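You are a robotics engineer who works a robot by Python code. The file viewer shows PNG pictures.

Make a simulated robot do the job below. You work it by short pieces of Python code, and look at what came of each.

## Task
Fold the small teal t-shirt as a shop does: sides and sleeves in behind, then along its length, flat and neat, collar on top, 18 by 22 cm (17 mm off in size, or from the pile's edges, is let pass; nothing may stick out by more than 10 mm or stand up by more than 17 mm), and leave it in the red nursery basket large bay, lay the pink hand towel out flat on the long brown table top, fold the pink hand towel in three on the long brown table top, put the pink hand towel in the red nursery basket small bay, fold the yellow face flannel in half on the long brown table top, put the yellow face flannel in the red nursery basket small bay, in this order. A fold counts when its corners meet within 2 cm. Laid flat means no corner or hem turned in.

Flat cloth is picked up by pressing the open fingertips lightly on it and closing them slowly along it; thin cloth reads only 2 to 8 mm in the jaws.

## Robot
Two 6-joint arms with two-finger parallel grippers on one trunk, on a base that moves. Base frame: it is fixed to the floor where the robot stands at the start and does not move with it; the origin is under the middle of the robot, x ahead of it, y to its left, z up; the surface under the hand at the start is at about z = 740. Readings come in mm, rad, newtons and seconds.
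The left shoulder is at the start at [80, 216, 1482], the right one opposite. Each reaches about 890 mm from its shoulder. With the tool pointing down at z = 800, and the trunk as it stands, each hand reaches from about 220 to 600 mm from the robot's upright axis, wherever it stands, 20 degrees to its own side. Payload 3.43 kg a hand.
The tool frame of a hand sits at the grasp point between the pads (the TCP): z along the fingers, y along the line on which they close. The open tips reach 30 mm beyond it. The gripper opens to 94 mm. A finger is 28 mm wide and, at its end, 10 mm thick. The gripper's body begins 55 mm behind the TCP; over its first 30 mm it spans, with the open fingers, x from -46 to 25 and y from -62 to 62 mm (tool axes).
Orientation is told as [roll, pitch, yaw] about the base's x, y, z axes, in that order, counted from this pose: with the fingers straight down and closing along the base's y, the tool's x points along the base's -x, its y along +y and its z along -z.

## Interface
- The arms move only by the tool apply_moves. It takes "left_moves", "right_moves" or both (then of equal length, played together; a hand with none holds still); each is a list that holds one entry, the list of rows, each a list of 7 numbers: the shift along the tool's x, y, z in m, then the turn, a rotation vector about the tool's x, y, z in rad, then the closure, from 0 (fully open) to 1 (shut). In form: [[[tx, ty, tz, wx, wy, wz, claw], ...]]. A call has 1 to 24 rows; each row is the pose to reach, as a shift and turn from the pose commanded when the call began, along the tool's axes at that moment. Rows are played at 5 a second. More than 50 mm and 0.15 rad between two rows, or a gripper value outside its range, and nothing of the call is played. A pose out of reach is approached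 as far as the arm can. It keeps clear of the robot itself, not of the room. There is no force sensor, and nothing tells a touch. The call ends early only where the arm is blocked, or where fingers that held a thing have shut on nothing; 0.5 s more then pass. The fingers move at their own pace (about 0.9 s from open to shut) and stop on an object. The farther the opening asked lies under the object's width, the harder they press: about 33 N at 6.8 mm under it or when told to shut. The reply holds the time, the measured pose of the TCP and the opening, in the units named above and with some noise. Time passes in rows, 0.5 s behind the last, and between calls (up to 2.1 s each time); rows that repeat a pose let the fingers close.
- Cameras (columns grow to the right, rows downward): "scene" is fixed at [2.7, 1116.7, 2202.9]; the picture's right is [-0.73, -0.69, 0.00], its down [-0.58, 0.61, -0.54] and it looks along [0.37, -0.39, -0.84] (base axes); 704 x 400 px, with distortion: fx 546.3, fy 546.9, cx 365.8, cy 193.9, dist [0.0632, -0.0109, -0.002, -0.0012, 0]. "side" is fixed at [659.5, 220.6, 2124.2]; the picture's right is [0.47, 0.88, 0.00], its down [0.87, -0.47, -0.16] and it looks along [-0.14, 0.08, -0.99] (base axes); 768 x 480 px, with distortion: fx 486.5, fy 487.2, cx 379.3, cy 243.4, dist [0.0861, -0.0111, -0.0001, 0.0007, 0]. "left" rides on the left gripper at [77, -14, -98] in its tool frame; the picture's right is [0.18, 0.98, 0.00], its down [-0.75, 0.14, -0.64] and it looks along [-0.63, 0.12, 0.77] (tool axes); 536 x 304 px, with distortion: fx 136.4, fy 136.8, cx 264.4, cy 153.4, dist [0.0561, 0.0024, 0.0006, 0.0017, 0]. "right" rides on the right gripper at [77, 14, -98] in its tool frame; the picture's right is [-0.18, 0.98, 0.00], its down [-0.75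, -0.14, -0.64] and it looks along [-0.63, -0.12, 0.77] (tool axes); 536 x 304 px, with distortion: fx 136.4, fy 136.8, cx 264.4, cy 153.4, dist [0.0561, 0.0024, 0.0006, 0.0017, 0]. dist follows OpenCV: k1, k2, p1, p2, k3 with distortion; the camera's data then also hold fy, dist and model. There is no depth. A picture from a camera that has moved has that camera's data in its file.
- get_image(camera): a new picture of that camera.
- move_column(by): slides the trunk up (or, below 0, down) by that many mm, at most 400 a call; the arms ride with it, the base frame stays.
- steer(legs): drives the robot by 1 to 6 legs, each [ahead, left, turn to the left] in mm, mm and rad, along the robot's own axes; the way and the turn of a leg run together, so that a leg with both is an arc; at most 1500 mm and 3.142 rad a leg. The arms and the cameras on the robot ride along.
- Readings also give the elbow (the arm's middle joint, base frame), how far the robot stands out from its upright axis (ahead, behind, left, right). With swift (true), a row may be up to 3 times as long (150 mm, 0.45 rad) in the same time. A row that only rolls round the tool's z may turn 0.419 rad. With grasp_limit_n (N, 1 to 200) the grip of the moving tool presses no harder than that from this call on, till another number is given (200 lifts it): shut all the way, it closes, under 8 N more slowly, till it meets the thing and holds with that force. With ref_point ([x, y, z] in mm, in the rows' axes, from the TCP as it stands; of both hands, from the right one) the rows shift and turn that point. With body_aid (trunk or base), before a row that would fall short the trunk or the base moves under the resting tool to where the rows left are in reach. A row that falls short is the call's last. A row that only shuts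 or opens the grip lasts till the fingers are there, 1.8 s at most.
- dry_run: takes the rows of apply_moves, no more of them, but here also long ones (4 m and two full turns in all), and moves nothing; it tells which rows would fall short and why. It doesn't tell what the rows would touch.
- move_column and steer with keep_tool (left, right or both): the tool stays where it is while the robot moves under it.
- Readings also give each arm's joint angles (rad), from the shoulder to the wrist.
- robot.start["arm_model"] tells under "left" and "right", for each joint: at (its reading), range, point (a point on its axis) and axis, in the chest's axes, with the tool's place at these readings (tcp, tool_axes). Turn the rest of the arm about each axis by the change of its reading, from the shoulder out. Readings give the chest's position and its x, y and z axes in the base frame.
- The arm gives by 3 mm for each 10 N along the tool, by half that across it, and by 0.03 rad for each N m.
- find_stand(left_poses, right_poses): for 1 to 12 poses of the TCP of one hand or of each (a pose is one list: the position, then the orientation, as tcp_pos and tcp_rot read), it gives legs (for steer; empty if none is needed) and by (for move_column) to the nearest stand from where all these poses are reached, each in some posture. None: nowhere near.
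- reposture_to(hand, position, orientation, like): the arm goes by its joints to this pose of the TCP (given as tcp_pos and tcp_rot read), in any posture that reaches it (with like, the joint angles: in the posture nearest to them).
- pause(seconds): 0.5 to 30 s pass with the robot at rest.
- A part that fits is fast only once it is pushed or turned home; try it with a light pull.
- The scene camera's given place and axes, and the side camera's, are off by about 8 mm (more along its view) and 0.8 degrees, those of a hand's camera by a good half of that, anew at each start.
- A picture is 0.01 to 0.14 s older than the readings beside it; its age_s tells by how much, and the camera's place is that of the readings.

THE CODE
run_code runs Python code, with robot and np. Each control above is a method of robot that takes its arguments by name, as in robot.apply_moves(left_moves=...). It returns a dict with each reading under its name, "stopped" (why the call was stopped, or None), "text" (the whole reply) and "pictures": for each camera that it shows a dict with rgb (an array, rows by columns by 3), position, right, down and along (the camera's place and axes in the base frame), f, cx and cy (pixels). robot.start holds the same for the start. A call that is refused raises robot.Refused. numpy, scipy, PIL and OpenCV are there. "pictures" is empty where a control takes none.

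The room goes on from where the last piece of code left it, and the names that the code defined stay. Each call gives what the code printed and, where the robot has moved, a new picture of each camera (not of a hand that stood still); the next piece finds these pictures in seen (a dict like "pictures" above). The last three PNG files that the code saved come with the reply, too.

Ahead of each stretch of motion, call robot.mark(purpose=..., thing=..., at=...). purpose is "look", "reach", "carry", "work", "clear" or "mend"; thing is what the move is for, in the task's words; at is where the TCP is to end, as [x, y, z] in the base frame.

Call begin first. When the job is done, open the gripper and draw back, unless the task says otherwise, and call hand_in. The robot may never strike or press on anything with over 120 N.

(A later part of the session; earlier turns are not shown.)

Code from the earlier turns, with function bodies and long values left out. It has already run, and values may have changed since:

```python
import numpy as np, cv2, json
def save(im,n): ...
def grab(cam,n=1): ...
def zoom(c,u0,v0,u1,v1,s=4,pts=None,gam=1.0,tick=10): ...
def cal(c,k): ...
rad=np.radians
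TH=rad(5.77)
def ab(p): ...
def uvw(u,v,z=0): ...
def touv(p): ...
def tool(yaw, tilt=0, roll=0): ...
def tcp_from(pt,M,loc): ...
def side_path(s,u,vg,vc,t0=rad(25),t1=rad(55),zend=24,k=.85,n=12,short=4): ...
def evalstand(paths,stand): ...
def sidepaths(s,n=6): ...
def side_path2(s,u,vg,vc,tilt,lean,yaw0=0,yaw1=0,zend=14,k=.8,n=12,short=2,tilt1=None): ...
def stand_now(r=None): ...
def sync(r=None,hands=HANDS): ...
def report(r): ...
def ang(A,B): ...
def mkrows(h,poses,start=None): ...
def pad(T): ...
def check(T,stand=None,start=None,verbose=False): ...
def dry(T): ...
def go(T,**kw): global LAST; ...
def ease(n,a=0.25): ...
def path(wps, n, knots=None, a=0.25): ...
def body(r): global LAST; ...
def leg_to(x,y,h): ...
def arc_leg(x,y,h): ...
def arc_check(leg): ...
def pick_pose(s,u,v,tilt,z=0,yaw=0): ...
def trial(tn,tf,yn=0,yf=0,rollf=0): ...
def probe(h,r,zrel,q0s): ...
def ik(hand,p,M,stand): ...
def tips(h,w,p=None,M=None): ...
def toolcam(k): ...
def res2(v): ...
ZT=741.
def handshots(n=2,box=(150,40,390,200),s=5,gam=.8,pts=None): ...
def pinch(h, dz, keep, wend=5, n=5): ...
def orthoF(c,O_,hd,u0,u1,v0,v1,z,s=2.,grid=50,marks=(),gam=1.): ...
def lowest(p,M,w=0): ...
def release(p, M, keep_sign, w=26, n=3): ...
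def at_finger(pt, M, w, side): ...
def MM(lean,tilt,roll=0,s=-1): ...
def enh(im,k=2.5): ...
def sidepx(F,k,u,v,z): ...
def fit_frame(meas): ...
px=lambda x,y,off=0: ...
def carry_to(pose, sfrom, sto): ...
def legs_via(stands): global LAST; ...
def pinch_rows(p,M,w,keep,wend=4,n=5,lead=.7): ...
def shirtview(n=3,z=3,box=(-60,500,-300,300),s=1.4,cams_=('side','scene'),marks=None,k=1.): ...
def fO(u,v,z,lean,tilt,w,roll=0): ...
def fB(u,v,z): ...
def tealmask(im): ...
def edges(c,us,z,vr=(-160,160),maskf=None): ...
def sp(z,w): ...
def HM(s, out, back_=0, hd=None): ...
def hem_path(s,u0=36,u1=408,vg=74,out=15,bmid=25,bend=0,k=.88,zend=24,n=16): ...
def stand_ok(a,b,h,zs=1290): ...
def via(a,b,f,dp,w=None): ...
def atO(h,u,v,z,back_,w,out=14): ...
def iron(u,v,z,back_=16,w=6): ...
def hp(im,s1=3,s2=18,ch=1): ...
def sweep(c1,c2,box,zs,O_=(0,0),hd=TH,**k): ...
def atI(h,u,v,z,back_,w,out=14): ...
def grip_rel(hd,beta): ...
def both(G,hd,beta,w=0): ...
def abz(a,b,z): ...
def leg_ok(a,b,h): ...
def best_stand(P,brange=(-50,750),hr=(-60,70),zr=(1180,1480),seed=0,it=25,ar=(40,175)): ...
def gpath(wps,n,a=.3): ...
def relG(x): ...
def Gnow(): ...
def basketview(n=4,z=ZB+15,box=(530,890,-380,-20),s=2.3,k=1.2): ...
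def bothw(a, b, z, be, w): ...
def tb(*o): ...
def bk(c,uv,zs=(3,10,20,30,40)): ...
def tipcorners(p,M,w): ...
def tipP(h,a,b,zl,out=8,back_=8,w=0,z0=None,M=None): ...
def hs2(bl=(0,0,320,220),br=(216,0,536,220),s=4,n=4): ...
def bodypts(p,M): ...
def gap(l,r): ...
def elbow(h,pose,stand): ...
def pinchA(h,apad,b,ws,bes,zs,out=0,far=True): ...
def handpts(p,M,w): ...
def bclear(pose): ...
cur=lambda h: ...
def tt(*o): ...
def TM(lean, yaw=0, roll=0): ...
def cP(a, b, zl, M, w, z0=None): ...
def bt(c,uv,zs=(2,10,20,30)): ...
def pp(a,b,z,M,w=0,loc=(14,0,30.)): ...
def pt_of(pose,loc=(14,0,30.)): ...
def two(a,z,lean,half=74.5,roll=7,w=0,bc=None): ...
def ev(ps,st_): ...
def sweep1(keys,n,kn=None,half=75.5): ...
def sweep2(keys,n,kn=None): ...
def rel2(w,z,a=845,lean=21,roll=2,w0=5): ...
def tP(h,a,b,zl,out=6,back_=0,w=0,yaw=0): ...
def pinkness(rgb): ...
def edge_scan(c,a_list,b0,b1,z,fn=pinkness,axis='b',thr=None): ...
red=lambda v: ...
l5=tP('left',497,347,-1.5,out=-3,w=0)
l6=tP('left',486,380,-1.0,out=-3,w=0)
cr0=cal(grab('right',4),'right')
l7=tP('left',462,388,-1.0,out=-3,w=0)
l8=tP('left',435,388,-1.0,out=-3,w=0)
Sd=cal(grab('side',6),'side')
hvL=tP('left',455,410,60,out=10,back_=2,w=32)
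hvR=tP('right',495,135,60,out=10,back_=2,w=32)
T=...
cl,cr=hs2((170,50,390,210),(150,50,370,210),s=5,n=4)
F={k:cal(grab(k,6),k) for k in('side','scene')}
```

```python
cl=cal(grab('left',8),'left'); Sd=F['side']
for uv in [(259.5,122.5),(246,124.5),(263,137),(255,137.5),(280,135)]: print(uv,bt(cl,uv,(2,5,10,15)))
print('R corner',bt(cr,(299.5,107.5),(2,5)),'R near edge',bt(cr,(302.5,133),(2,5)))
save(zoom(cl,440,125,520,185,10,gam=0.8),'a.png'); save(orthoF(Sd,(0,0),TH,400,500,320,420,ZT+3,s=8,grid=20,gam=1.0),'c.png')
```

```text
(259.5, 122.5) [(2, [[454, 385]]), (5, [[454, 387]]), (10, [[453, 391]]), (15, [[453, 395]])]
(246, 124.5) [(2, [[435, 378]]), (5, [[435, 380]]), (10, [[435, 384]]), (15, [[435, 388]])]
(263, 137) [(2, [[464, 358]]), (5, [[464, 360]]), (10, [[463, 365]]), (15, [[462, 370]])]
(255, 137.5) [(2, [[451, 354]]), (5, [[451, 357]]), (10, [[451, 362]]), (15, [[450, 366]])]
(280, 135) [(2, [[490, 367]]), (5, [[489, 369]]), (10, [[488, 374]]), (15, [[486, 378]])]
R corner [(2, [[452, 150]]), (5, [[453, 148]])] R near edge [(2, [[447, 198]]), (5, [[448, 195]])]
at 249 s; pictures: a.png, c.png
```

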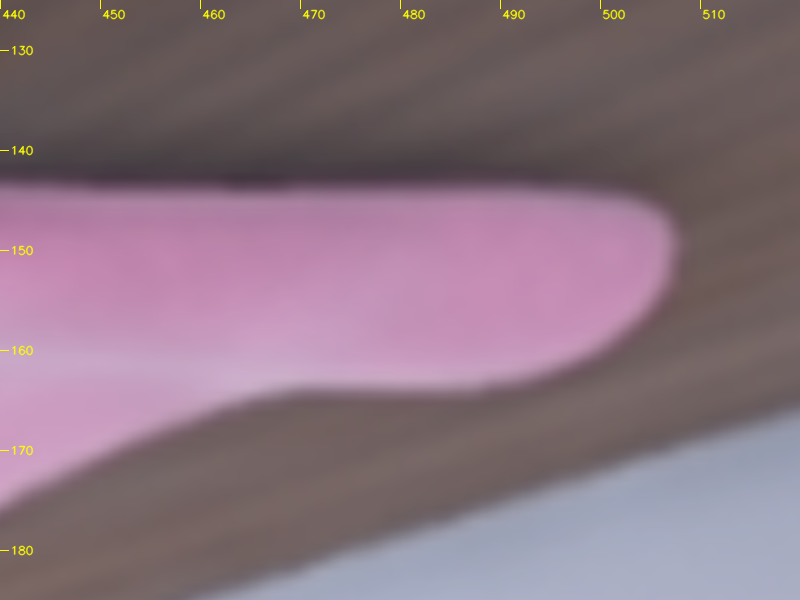

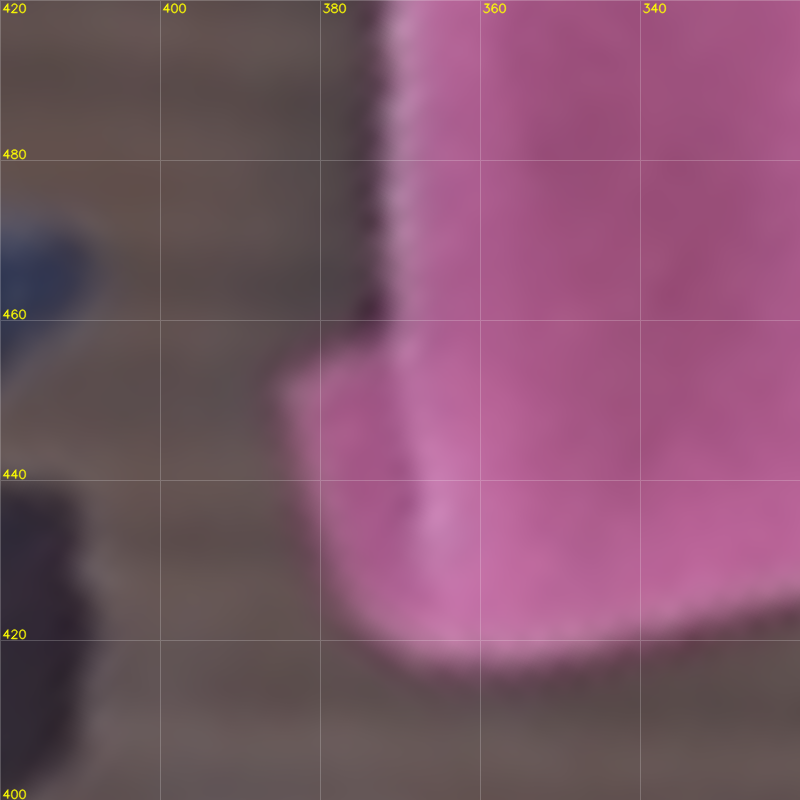

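```python
MR=TM(6,7); gR=cP(459,176.5,0,MR,34)
s0=tP('left',446,386,12,out=-2,w=0); s1=tP('left',446,385,-1.2,out=-3,w=0)
T={'left':path([cur('left'),tP('left',448,392,30,out=2,w=6),s0],9)+[tP('left',446,385,4,out=-3,w=0),s1],
   'right':path([cur('right'),cP(461,176,10,MR,34)],11)[:0]+path([cur('right'),via(cur('right'),gR,.6,(0,0,10)),cP(459,176.5,4,MR,34)],13)+[gR]}
T['left']=[T['left'][0]]*0+path([cur('left'),tP('left',448,392,30,out=2,w=6),s0],12)+[tP('left',446,385,4,out=-3,w=0),s1]
arc=[s1,tP('left',436,396,-1.2,out=-3,w=0,yaw=28),tP('left',423,400,-1.2,out=-3,w=0,yaw=55),tP('left',412,399,-1.2,out=-3,w=0,yaw=82)]
T2={'left':path(arc,13)}
check(T); check(T2,start={'left':T['left'][-1],'right':T['right'][-1]})
rr=robot.dry_run(**{h+'_moves':[mkrows(h,T[h])] for h in T}); print(rr['text'])
if 'every row' in rr['text']:
    robot.mark(purpose='mend',thing='pink hand towel',at=[float(x) for x in arc[-1][0]])
    r=go(T)
    if not r['stopped']: r=go(T2)
    cl,cr=hs2((170,50,390,210),(150,50,370,210),s=5,n=4)
    F={k:cal(grab(k,6),k) for k in('side','scene')}
    save(np.hstack([orthoF(F[k],(0,0),TH,360,900,80,460,ZT+3,s=1.7,gam=1.1) for k in F]),'c.png')
```

```text
rows 14 margin {'left': 0.12, 'right': 0.09} clear 60 step 8.7 0.129
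rows 13 margin {'left': 0.19, 'right': 0.31} clear 61 step 4.0 0.127
every row is in reach
t 251.9 stopped None stand [ 134.1  286.9    0.1 1298.8]
  left [405.4 426.3 773.3] err [ 0.2 -0.   2.8] [-0.001 -0.004 -0.001] w 0.0 q [-0.513, -0.339, 0.0, 2.129, -0.047, -1.813, -1.068]
  right [449.6 224.4 774.8] err [0.1 0.3 2.5] [ 0.    -0.    -0.001] w 32.1 q [-0.525, -0.321, 0.0, 2.119, -0.04, -1.702, 0.396]
t 254.8 stopped None stand [ 134.7  286.7    0.1 1298.5]
  left [373.5 438.1 773.2] err [ 2.1 -0.2  2.7] [-0.003 -0.008 -0.003] w 0.0 q [-0.457, -0.428, 0.0, 2.19, 0.019, -1.803, 0.319]
  right [449.8 224.3 774.7] err [0.3 0.2 2.4] [-0.     0.002 -0.001] w 32.1 q [-0.525, -0.321, 0.0, 2.119, -0.04, -1.703, 0.396]
at 255 s; pictures: scene, right, left, side, a.png, b.png, c.png
```

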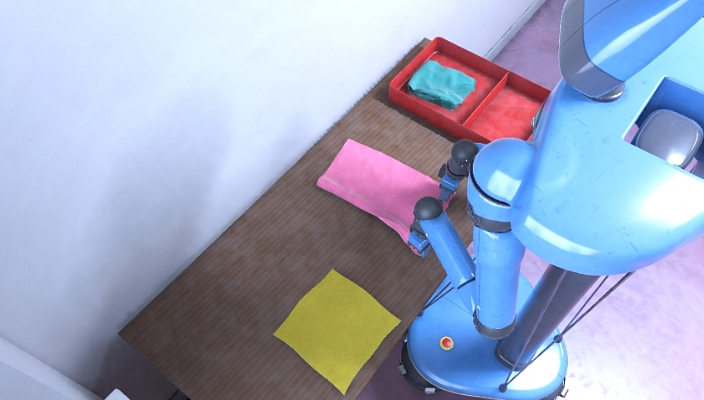

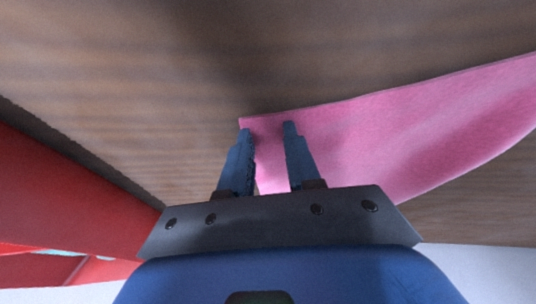

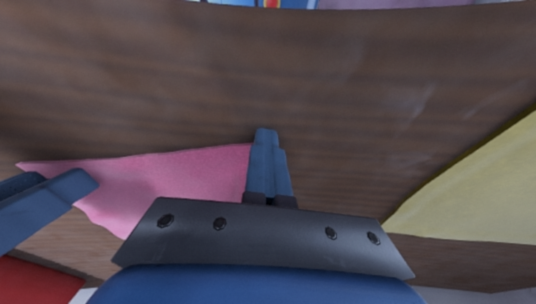

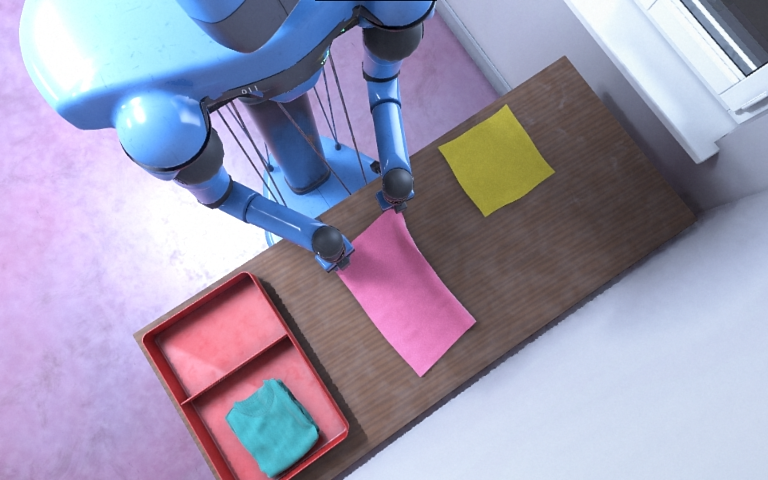

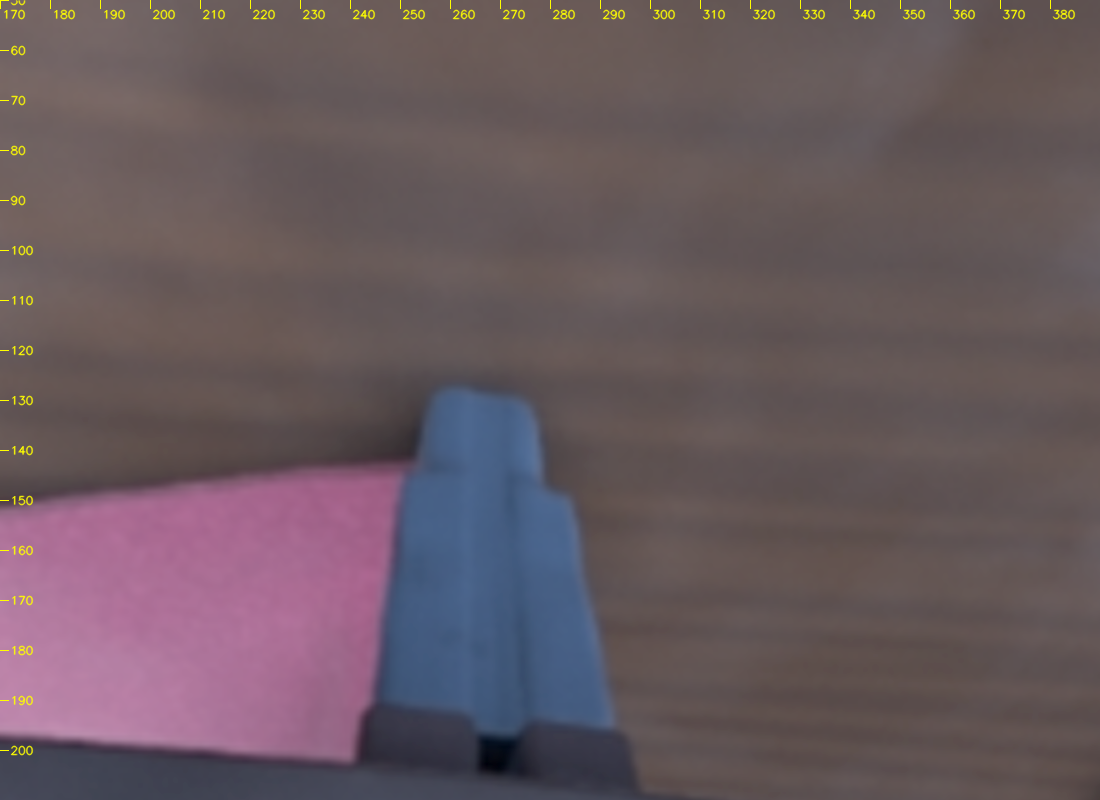

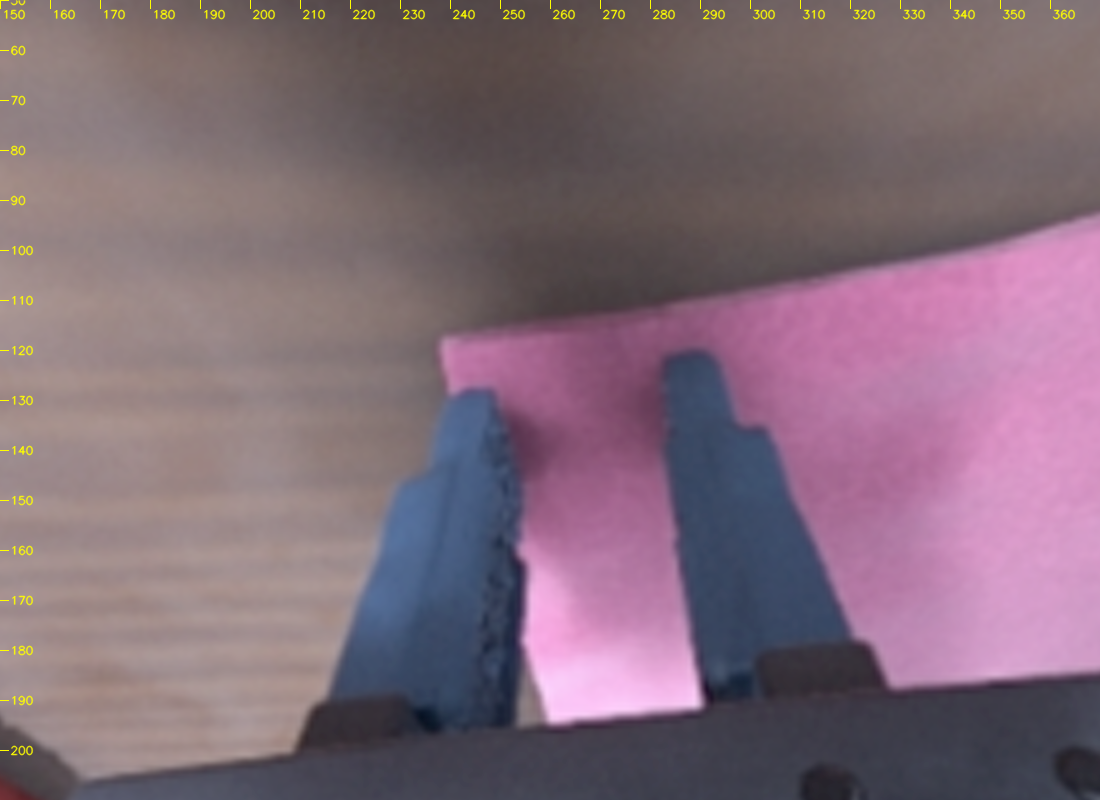

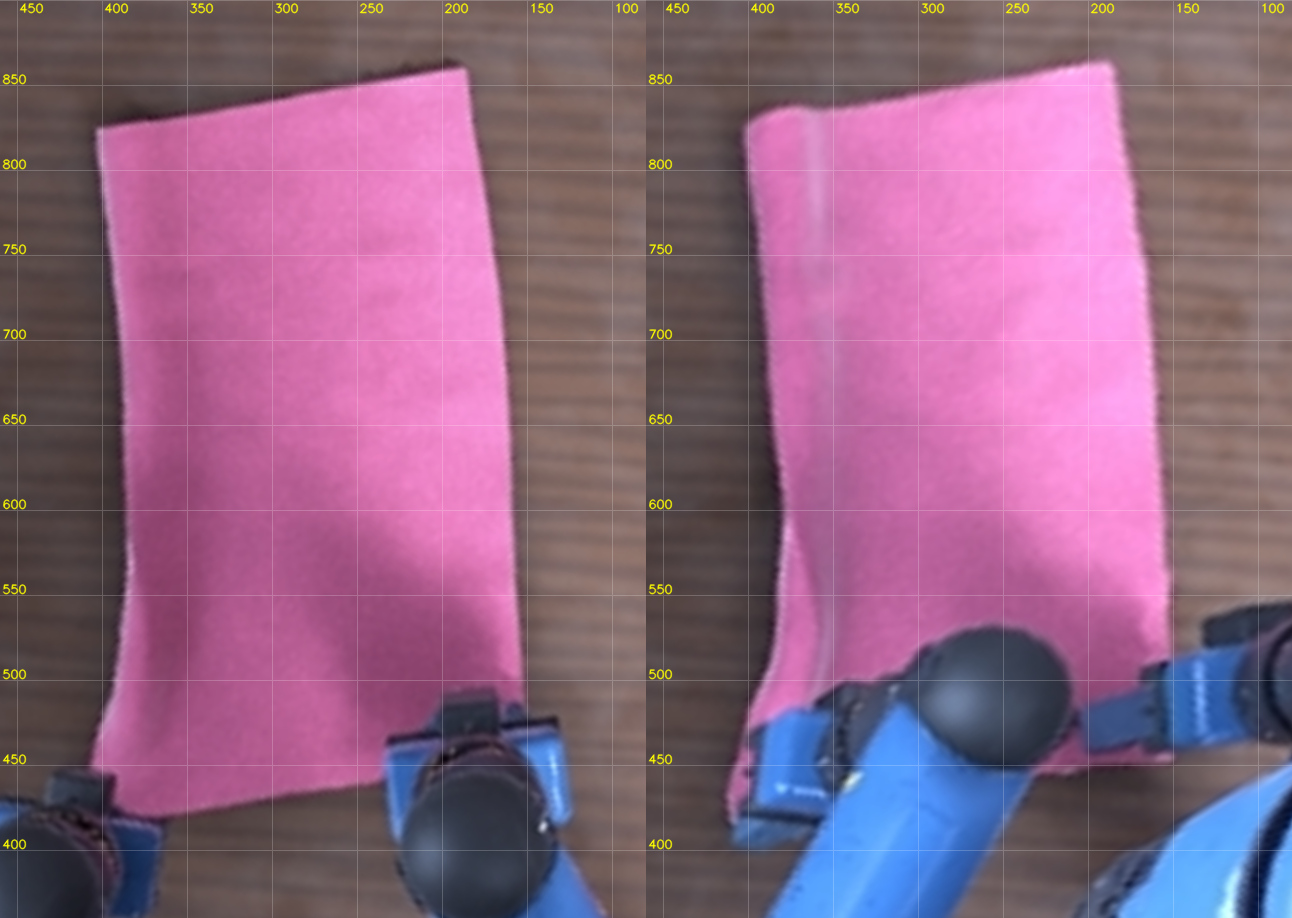

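```python
ML=TM(6,3)
a1=tP('left',412,399,9,out=-1,w=6,yaw=84)
T={'left':path([cur('left'),a1,cP(424,388,9,ML,34)],5)}
check(T); r=go(T)
cl=cal(grab('left',6),'left'); Sc=cal(grab('scene',6),'scene')
tc=tipcorners(*cur('left')); print(ab(tc).round())
save(zoom(cl,200,90,340,200,7,gam=0.8),'a.png')
```

```text
rows 5 margin {'left': 0.21, 'right': 0.31} clear 68 step 9.5 0.058
t 256.3 stopped None stand [ 134.9  286.9    0.1 1298.4]
  left [393.5 430.2 781.7] err [-0.  -0.1  0.4] [ 0.002 -0.003  0.001] w 34.2 q [-0.534, -0.442, 0.0, 2.224, -0.061, -1.695, 0.578]
  right [449.8 224.3 774.7] err [0.3 0.2 2.4] [-0.     0.002 -0.001] w 32.1 q [-0.525, -0.321, 0.0, 2.121, -0.04, -1.705, 0.396]
[[453. 372.]
 [453. 362.]
 [451. 406.]
 [450. 416.]
 [425. 371.]
 [425. 361.]
 [423. 405.]
 [423. 415.]]
at 256 s; pictures: scene, left, side, a.png
```

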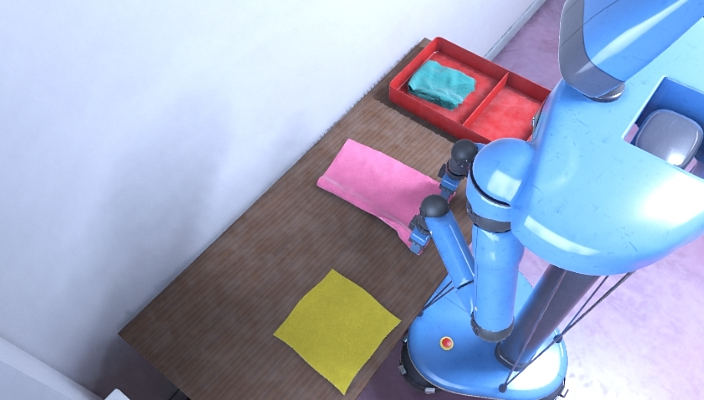

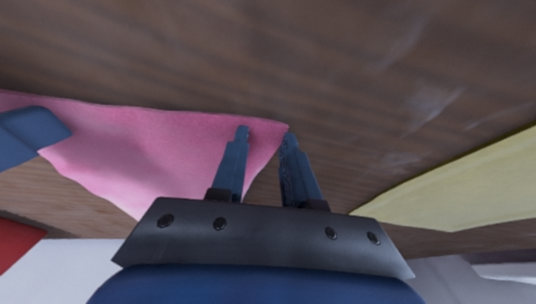

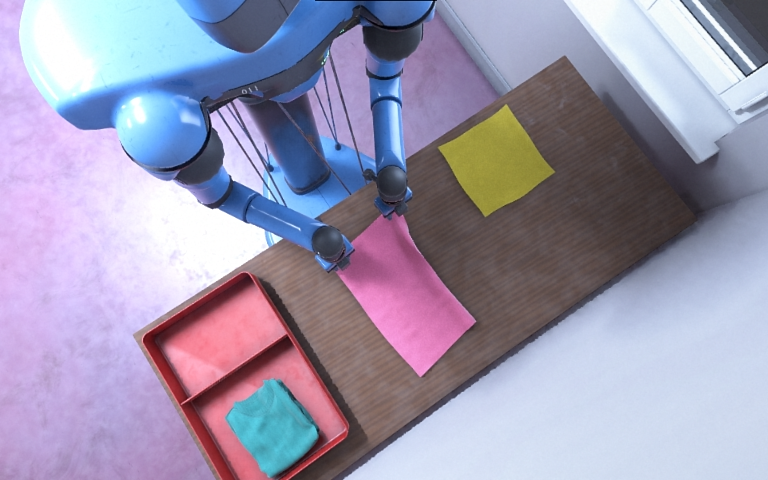

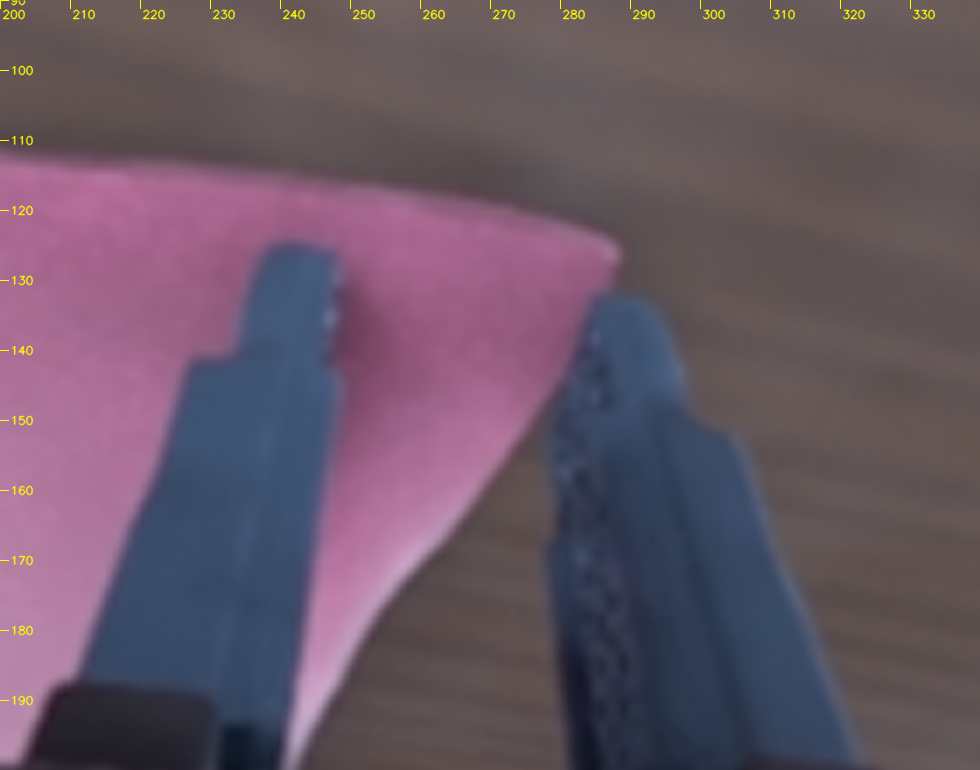

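```python
print(bt(cl,(288.5,126),(2,5)),bt(cl,(280,145),(2,5)),bt(cl,(250,116),(2,5)))
def closeB(a,b,z,M,sg,w=34,ws=(27,20,14,8,0,0),wend=6):
    # close along the tool's y, keeping the inner finger still (sg=+1 left hand)
    d=np.array([M[:,1]@np.r_[np.cos(TH),np.sin(TH),0],M[:,1]@np.r_[-np.sin(TH),np.cos(TH),0]])
    o=[]
    for wi in ws:
        sh=-sg*(w-max(wi-2.5,wend))/2*d
        o.append(cP(a+sh[0],b+sh[1],z,M,wi))
    return o
gL=cP(428,384.5,0,ML,34)
T={'left':[cP(427,385,4,ML,34),gL]+closeB(428,384.5,0,ML,1),'right':[cur('right')]*2+closeB(459,176.5,0,MR,-1)}
check(T); r=go(T)
cl,cr=hs2((190,70,340,190),(190,70,340,190),s=5,n=3); print(pt_of(cur('left')),pt_of(cur('right')))
```

```text
[(2, [[422, 410]]), (5, [[420, 409]])] [(2, [[449, 410]]), (5, [[447, 409]])] [(2, [[420, 370]]), (5, [[419, 370]])]
rows 8 margin {'left': 0.32, 'right': 0.31} clear 36 step 6.6 0.0
t 263.1 stopped None stand [ 134.6  286.9    0.1 1298.5]
  left [400.1 414.  774.5] err [0.1 0.6 2.2] [ 0.002 -0.002 -0.001] w 8.2 q [-0.59, -0.403, 0.0, 2.176, -0.066, -1.689, 0.632]
  right [446.3 237.7 774.8] err [-0.1 -0.1  2.5] [-0.002 -0.001 -0.003] w 8.3 q [-0.581, -0.305, 0.0, 2.108, -0.049, -1.709, 0.452]
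[428.733 370.519   0.   ] [457.294 190.396   0.   ]
at 263 s; pictures: scene, right, left, side, a.png, b.png
```

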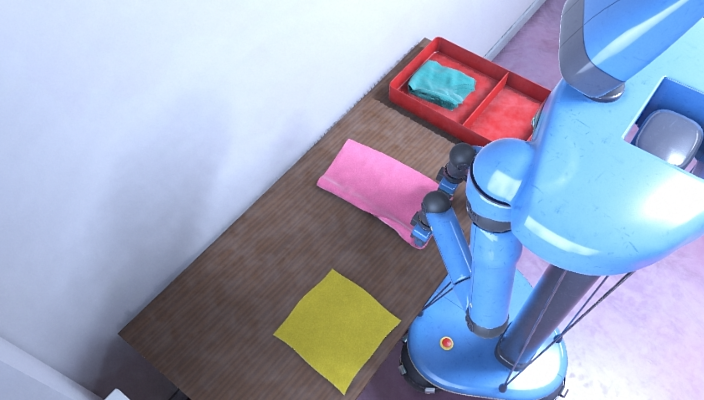

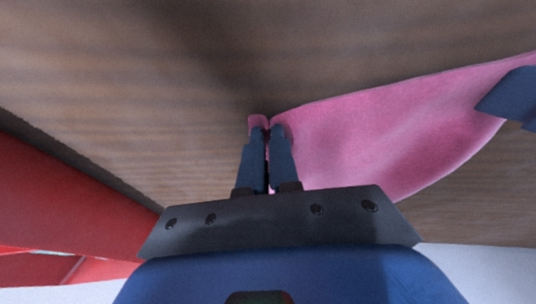

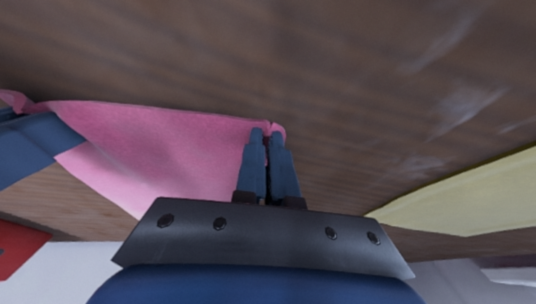

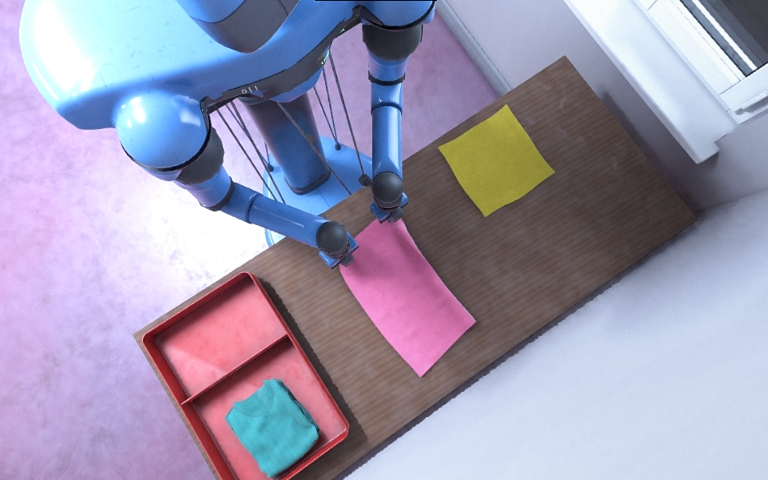

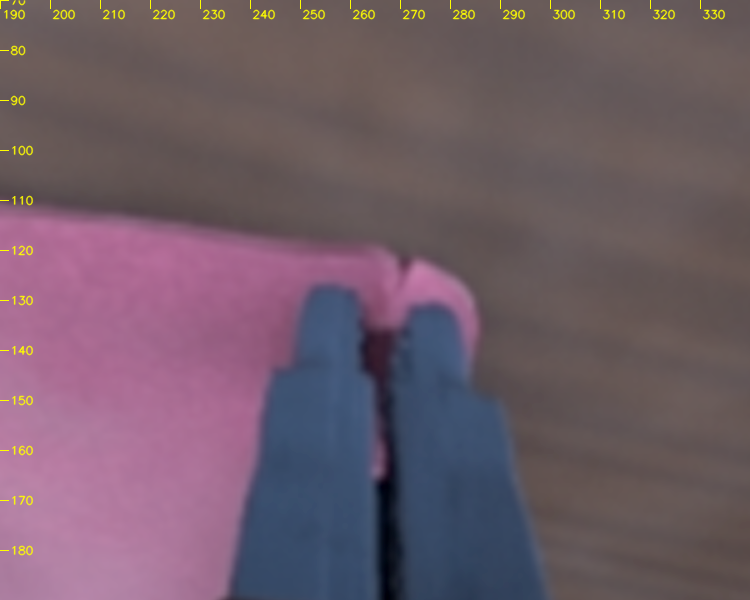

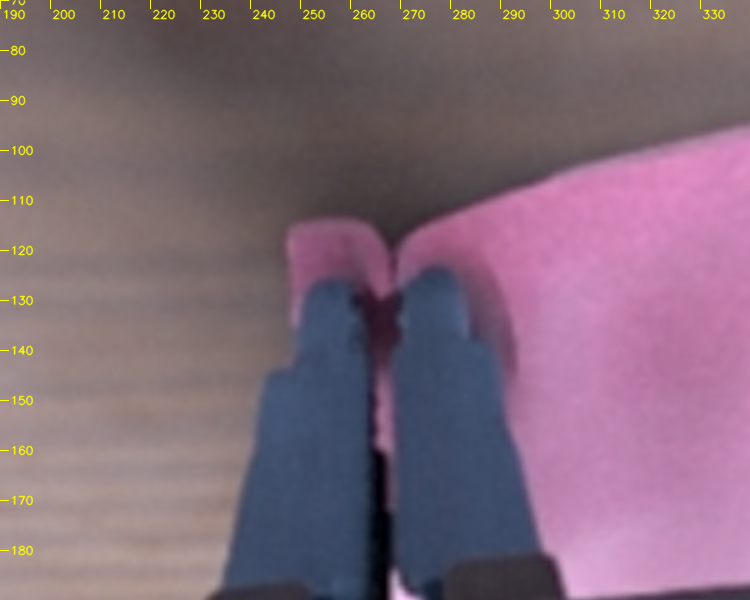

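```python
BC=280.
def twoB(a,z,lean,half=90.5,roll=3,yaw=0,w=0,bc=None):
    bc=BC if bc is None else bc; s_,c_=np.sin(rad(yaw)),np.cos(rad(yaw))
    return pp(a-half*s_,bc+half*c_,z,TM(lean,yaw,roll),w),pp(a+half*s_,bc-half*c_,z,TM(lean,yaw,-roll),w)
def runB(keys,n,kn=None,a=0.25):
    return {'left':path([cur('left')]+[k[0] for k in keys],n,kn,a),'right':path([cur('right')]+[k[1] for k in keys],n,kn,a)}
T=runB([twoB(455,35,8,yaw=7),twoB(540,150,24,yaw=4),twoB(670,300,46,yaw=0)],14)
check(T); print([round(float(np.linalg.norm(pt_of(l)-pt_of(r))),1) for l,r in zip(T['left'],T['right'])]); print(ev([twoB(760,420,52)],stand_now()))
rr=robot.dry_run(**{h+'_moves':[mkrows(h,T[h])] for h in T}); print(rr['text'])
if 'every row' in rr['text']:
    robot.mark(purpose='work',thing='pink hand towel',at=[float(x) for x in T['left'][-1][0]])
    r=go(T)
    F={k:cal(grab(k,3),k) for k in('side','scene')}
    save(zoom(F['side'],350,240,530,400,5),'a.png'); save(zoom(F['scene'],290,100,450,240,6),'b.png')
```

```text
rows 14 margin {'left': 0.07, 'right': 0.1} clear 39 step 31.2 0.063
[182.1, 181.3, 181.5, 181.6, 181.4, 181.1, 181.0, 181.0, 181.0, 181.0, 181.0, 181.0, 181.0, 181.0]
[(0.04, 44, [-0.31, 0.6, 2.26, -0.23, -1.97, 0.14])]
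every row is in reach
t 266.4 stopped None stand [ 135.5  286.8    0.1 1298.4]
  left [ 617.8  436.3 1072. ] err [ 0.4 -0.1  0.1] [ 0.003 -0.001  0.002] w 3.1 q [-0.384, 0.197, 0.0, 2.459, -0.253, -1.871, 0.232]
  right [ 636.9  252.9 1072.3] err [ 1.  -0.2  0.4] [0.002 0.004 0.   ] w 8.2 q [-0.433, 0.216, 0.0, 2.435, -0.283, -1.876, 0.26]
at 267 s; pictures: scene, right, left, side, a.png, b.png
```

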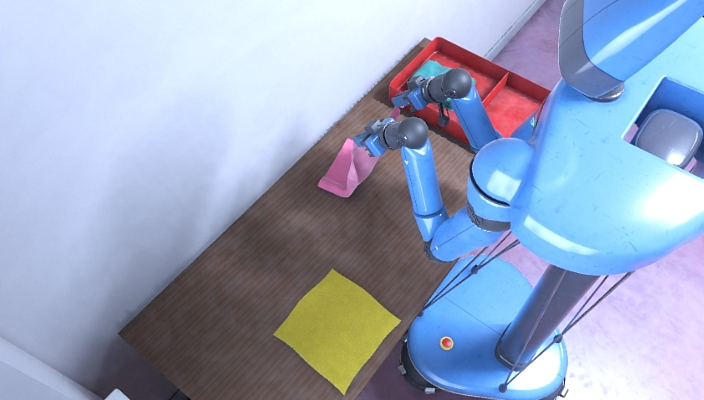

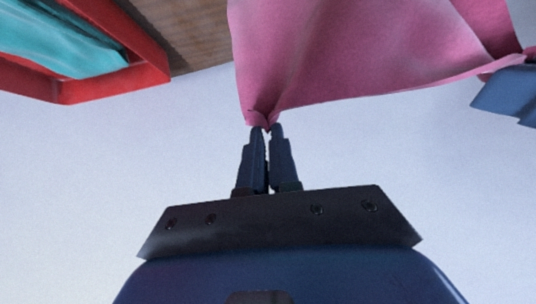

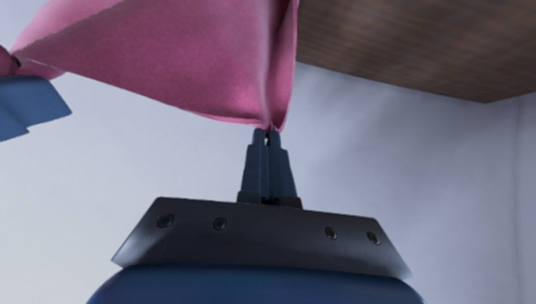

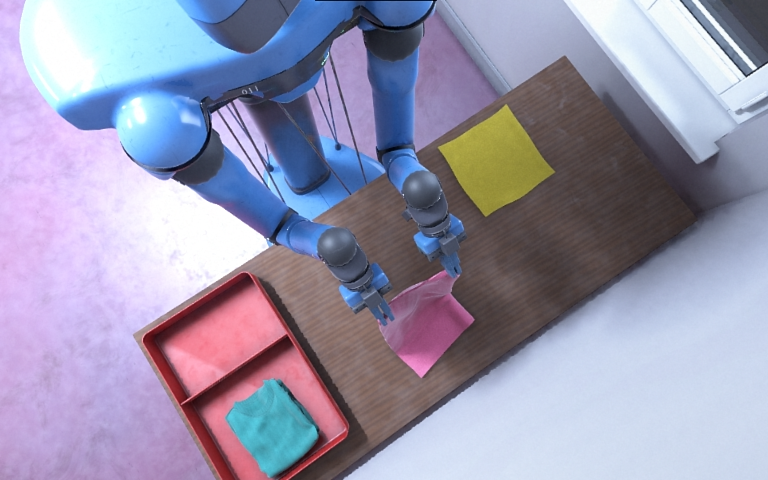

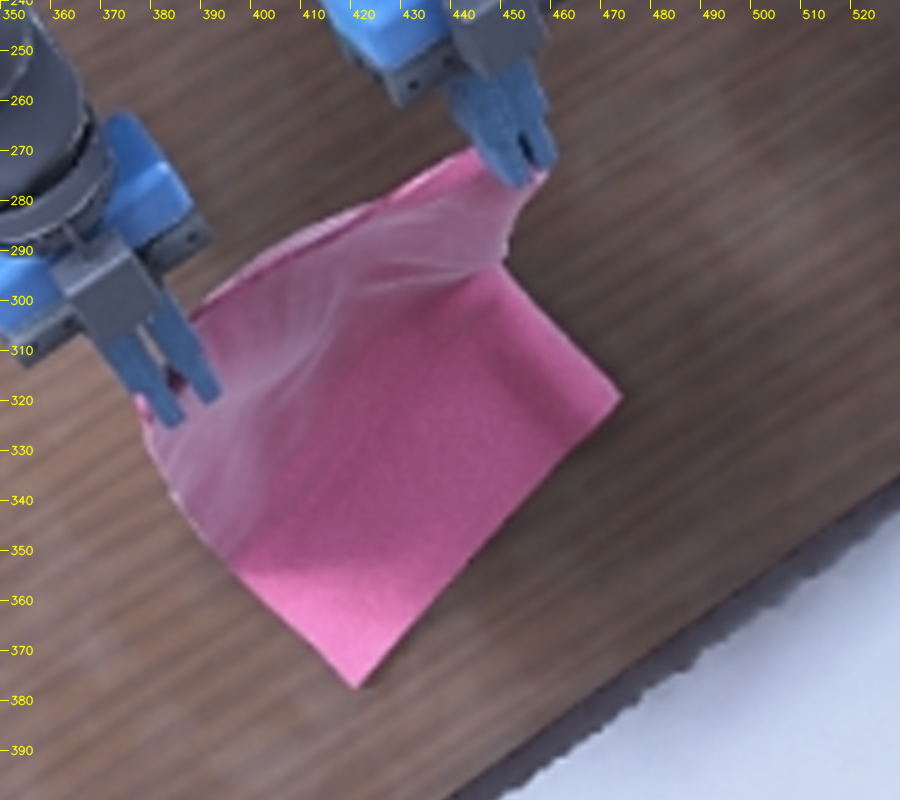

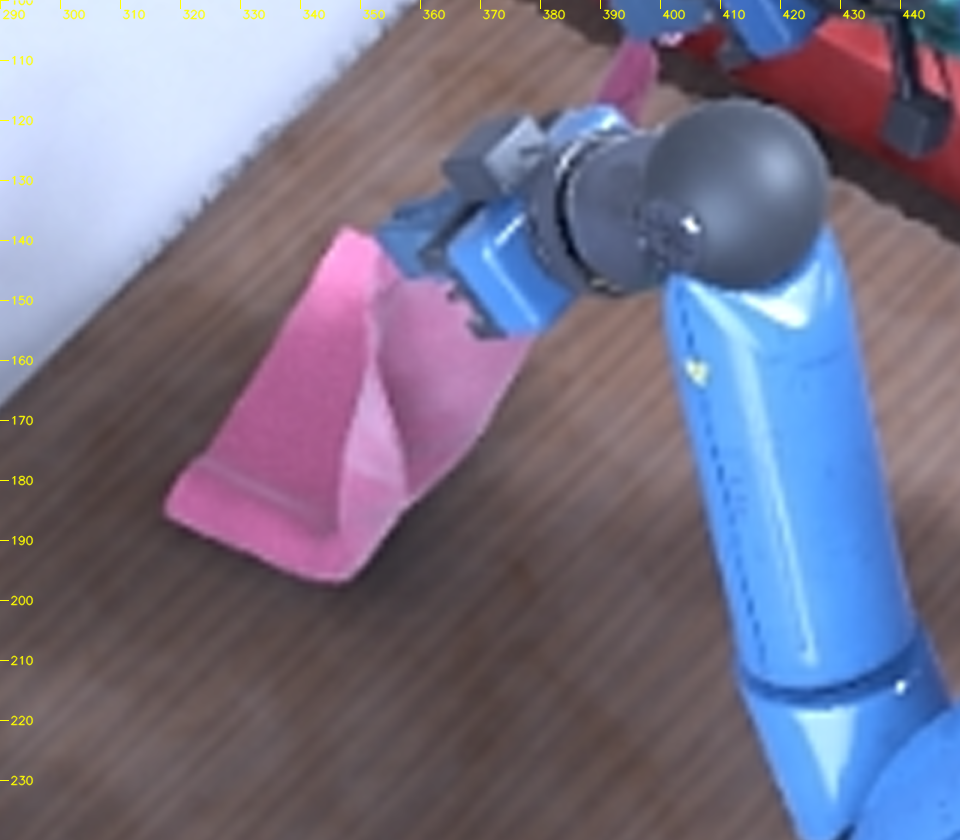

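```python
T=runB([twoB(730,375,50,half=89.5),twoB(780,432,52,half=89.5)],9)
check(T)
rr=robot.dry_run(**{h+'_moves':[mkrows(h,T[h])] for h in T}); print(rr['text'])
if 'every row' in rr['text']:
    r=go(T)
    F={k:cal(grab(k,2),k) for k in('side','scene')}
    save(zoom(F['side'],380,250,560,420,5),'a.png'); save(zoom(F['scene'],280,60,440,230,5.5),'b.png')
```

```text
rows 9 margin {'left': 0.05, 'right': 0.06} clear 42 step 21.7 0.016
every row is in reach
t 269.6 stopped None stand [ 135.6  287.     0.1 1298.4]
  left [ 724.2  446.  1202.6] err [ 0.4 -0.1  0.1] [0.003 0.    0.004] w 3.1 q [-0.297, 0.66, 0.0, 2.196, -0.223, -1.955, 0.141]
  right [ 743.4  265.2 1201.5] err [ 1.3  0.3 -1. ] [0.001 0.002 0.001] w 8.2 q [-0.337, 0.665, 0.0, 2.175, -0.246, -1.943, 0.161]
at 270 s; pictures: scene, right, left, side, a.png, b.png
```

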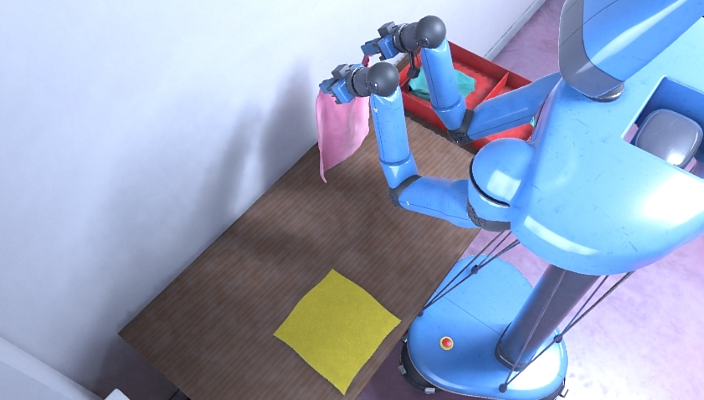

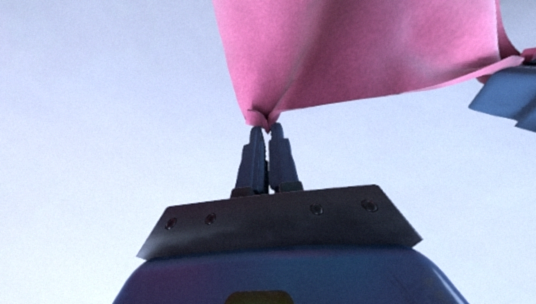

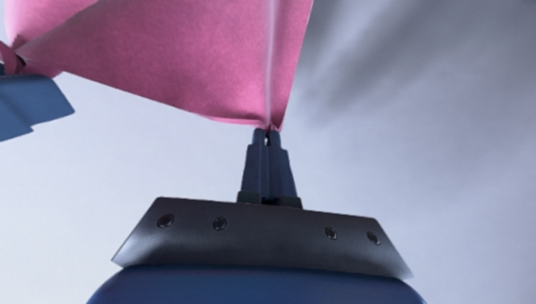

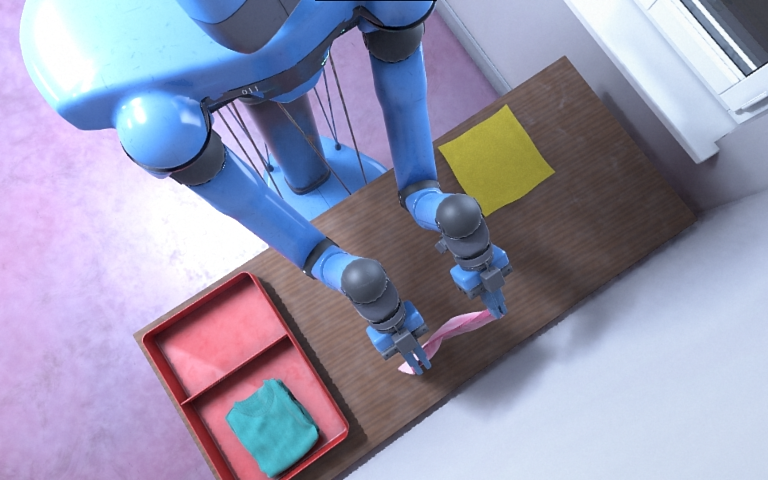

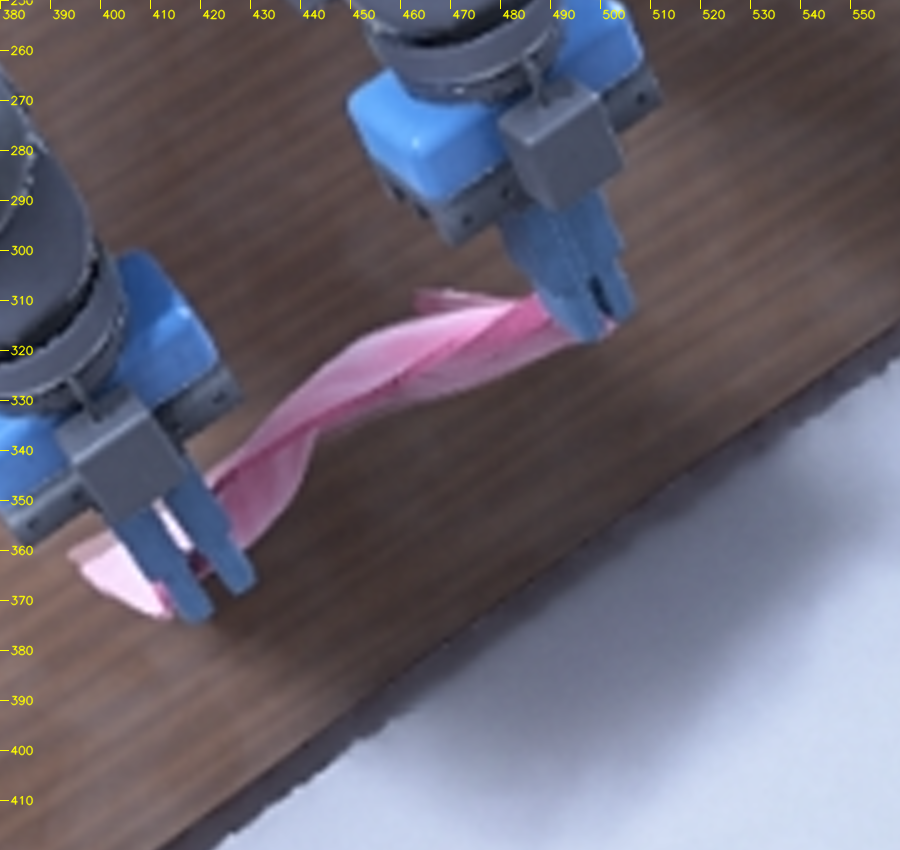

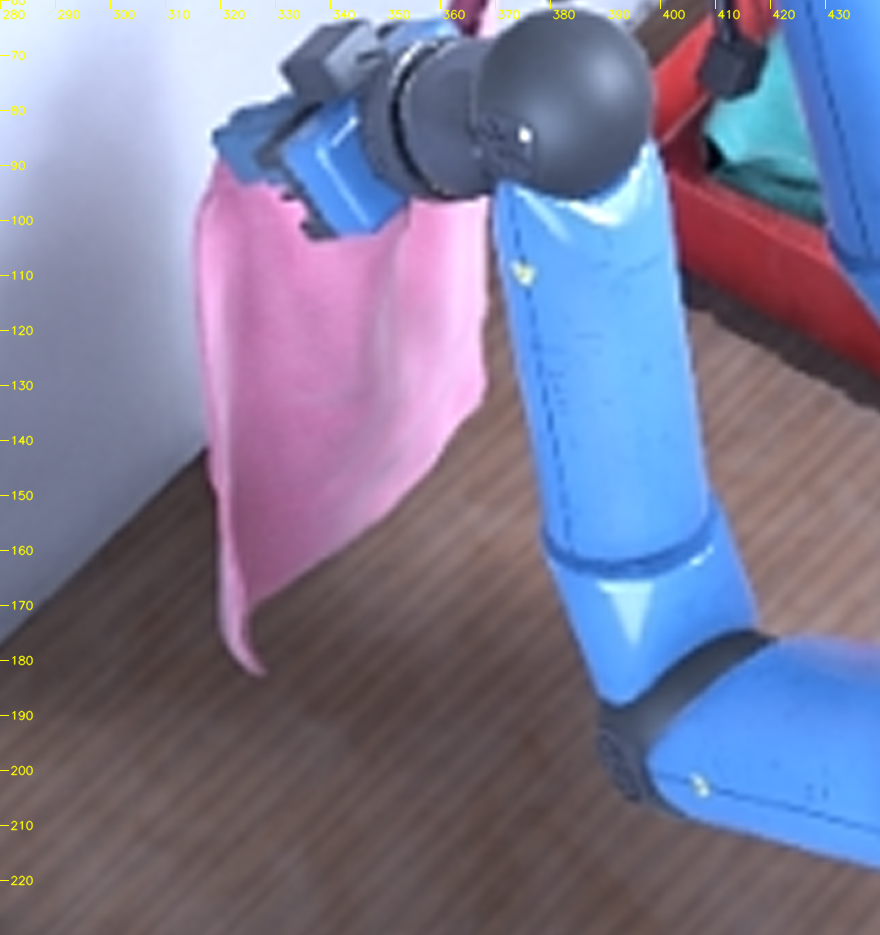

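```python
F={k:cal(grab(k,1),k) for k in('side','scene')}
save(zoom(F['side'],380,280,520,390,7),'a.png'); save(zoom(F['scene'],300,80,400,200,7),'b.png')
print(tt((F['side'],(463,309)),(F['scene'],(328,183))),tt((F['side'],(394,361)),(F['scene'],(368,130))))
```

```text
([779.2, 389.3], 38.2, [1.8, 1.5]) ([789.7, 156.5], 69.1, [3.9, 3.1])
at 273 s; pictures: a.png, b.png
```

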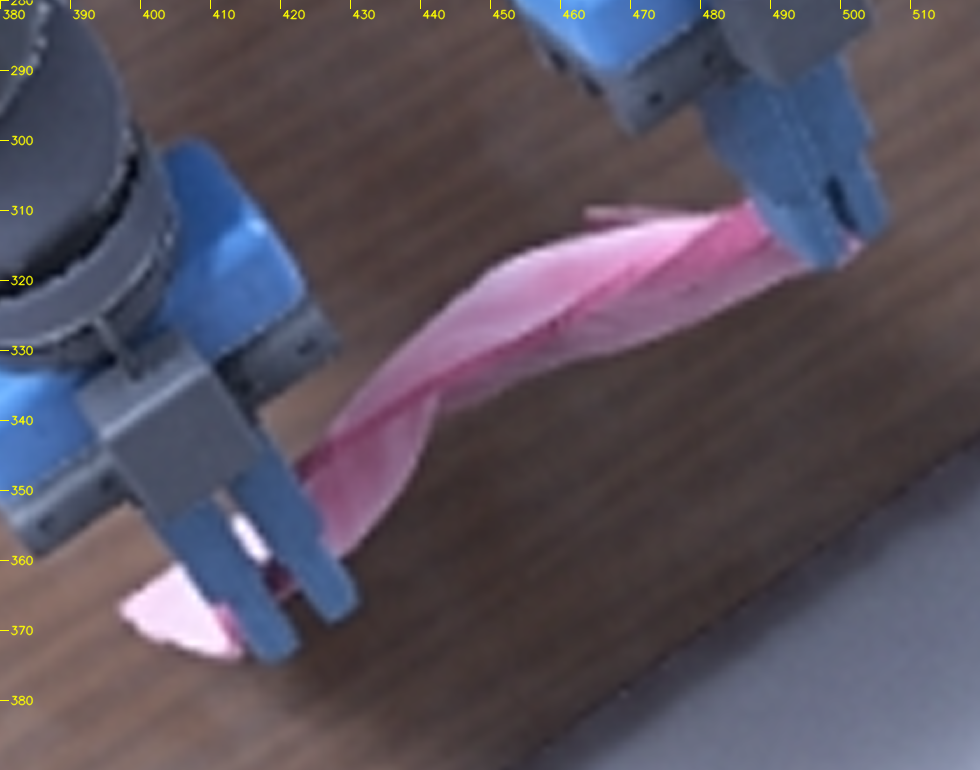

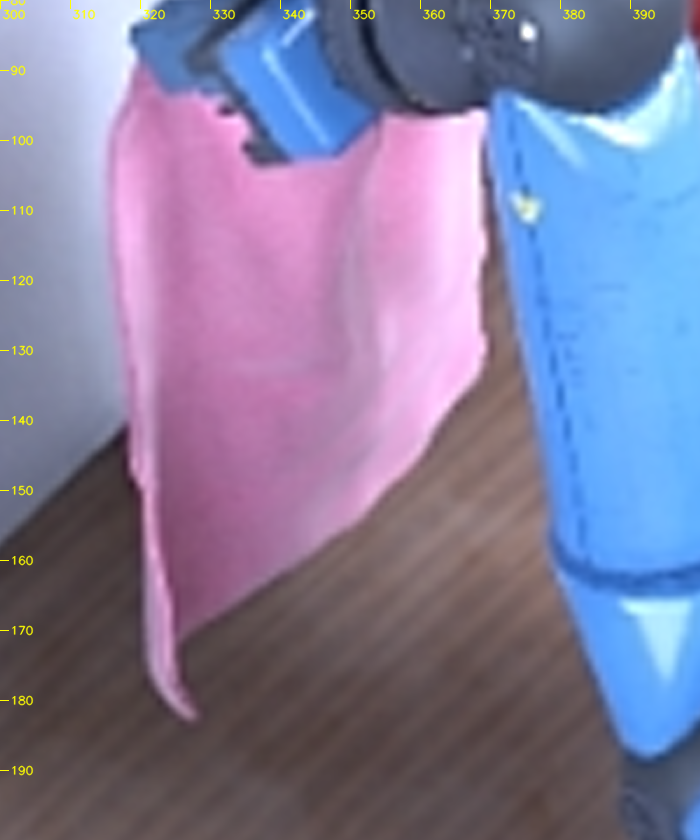

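```python
hf=89.5
keys=[twoB(820,418,52,hf,bc=316),twoB(820,392,51,hf,bc=312),twoB(778,366,49,hf,bc=274),twoB(700,310,45,hf,bc=266),twoB(555,175,30,hf,bc=268),twoB(450,60,14,hf,bc=270),twoB(410,10,7,hf,bc=270,roll=2)]
T=runB(keys,24,kn=[0,.11,.18,.30,.44,.68,.88,1.],a=0.12)
check(T); print([pt_of(p).round().tolist() for p in T['left']])
rr=robot.dry_run(**{h+'_moves':[mkrows(h,T[h])] for h in T}); print(rr['text'])
if 'every row' in rr['text']:
    robot.mark(purpose='work',thing='pink hand towel',at=[float(x) for x in T['left'][-1][0]])
    r=go(T)
    F={k:cal(grab(k,6),k) for k in('side','scene')}
    save(np.hstack([orthoF(F[k],(0,0),TH,360,900,80,460,ZT+3,s=1.7,gam=1.1) for k in F]),'c.png')
```

```text
rows 24 margin {'left': 0.07, 'right': 0.08} clear 41 step 36.7 0.062
[[791.0, 380.0, 431.0], [807.0, 395.0, 428.0], [819.0, 405.0, 420.0], [820.0, 404.0, 407.0], [820.0, 401.0, 390.0], [808.0, 386.0, 380.0], [788.0, 369.0, 372.0], [768.0, 361.0, 359.0], [744.0, 358.0, 343.0], [717.0, 356.0, 323.0], [691.0, 355.0, 303.0], [664.0, 355.0, 280.0], [636.0, 356.0, 255.0], [608.0, 356.0, 228.0], [581.0, 357.0, 202.0], [556.0, 357.0, 176.0], [530.0, 358.0, 149.0], [505.0, 359.0, 122.0], [481.0, 359.0, 96.0], [460.0, 359.0, 71.0], [442.0, 360.0, 50.0], [426.0, 360.0, 30.0], [415.0, 360.0, 17.0], [410.0, 360.0, 10.0]]
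every row is in reach
t 278.6 stopped None stand [ 135.2  287.     0.1 1298.4]
  left [382.  401.2 782.4] err [ 0.1  0.2 -0.1] [0.002 0.002 0.   ] w 3.1 q [-0.667, -0.45, 0.0, 2.231, -0.049, -1.665, 0.661]
  right [400.6 220.5 781.9] err [ 0.5 -0.2 -0.6] [-0.002  0.002  0.001] w 8.2 q [-0.651, -0.456, 0.0, 2.232, -0.047, -1.66, 0.644]
at 279 s; pictures: scene, right, left, side, c.png
```

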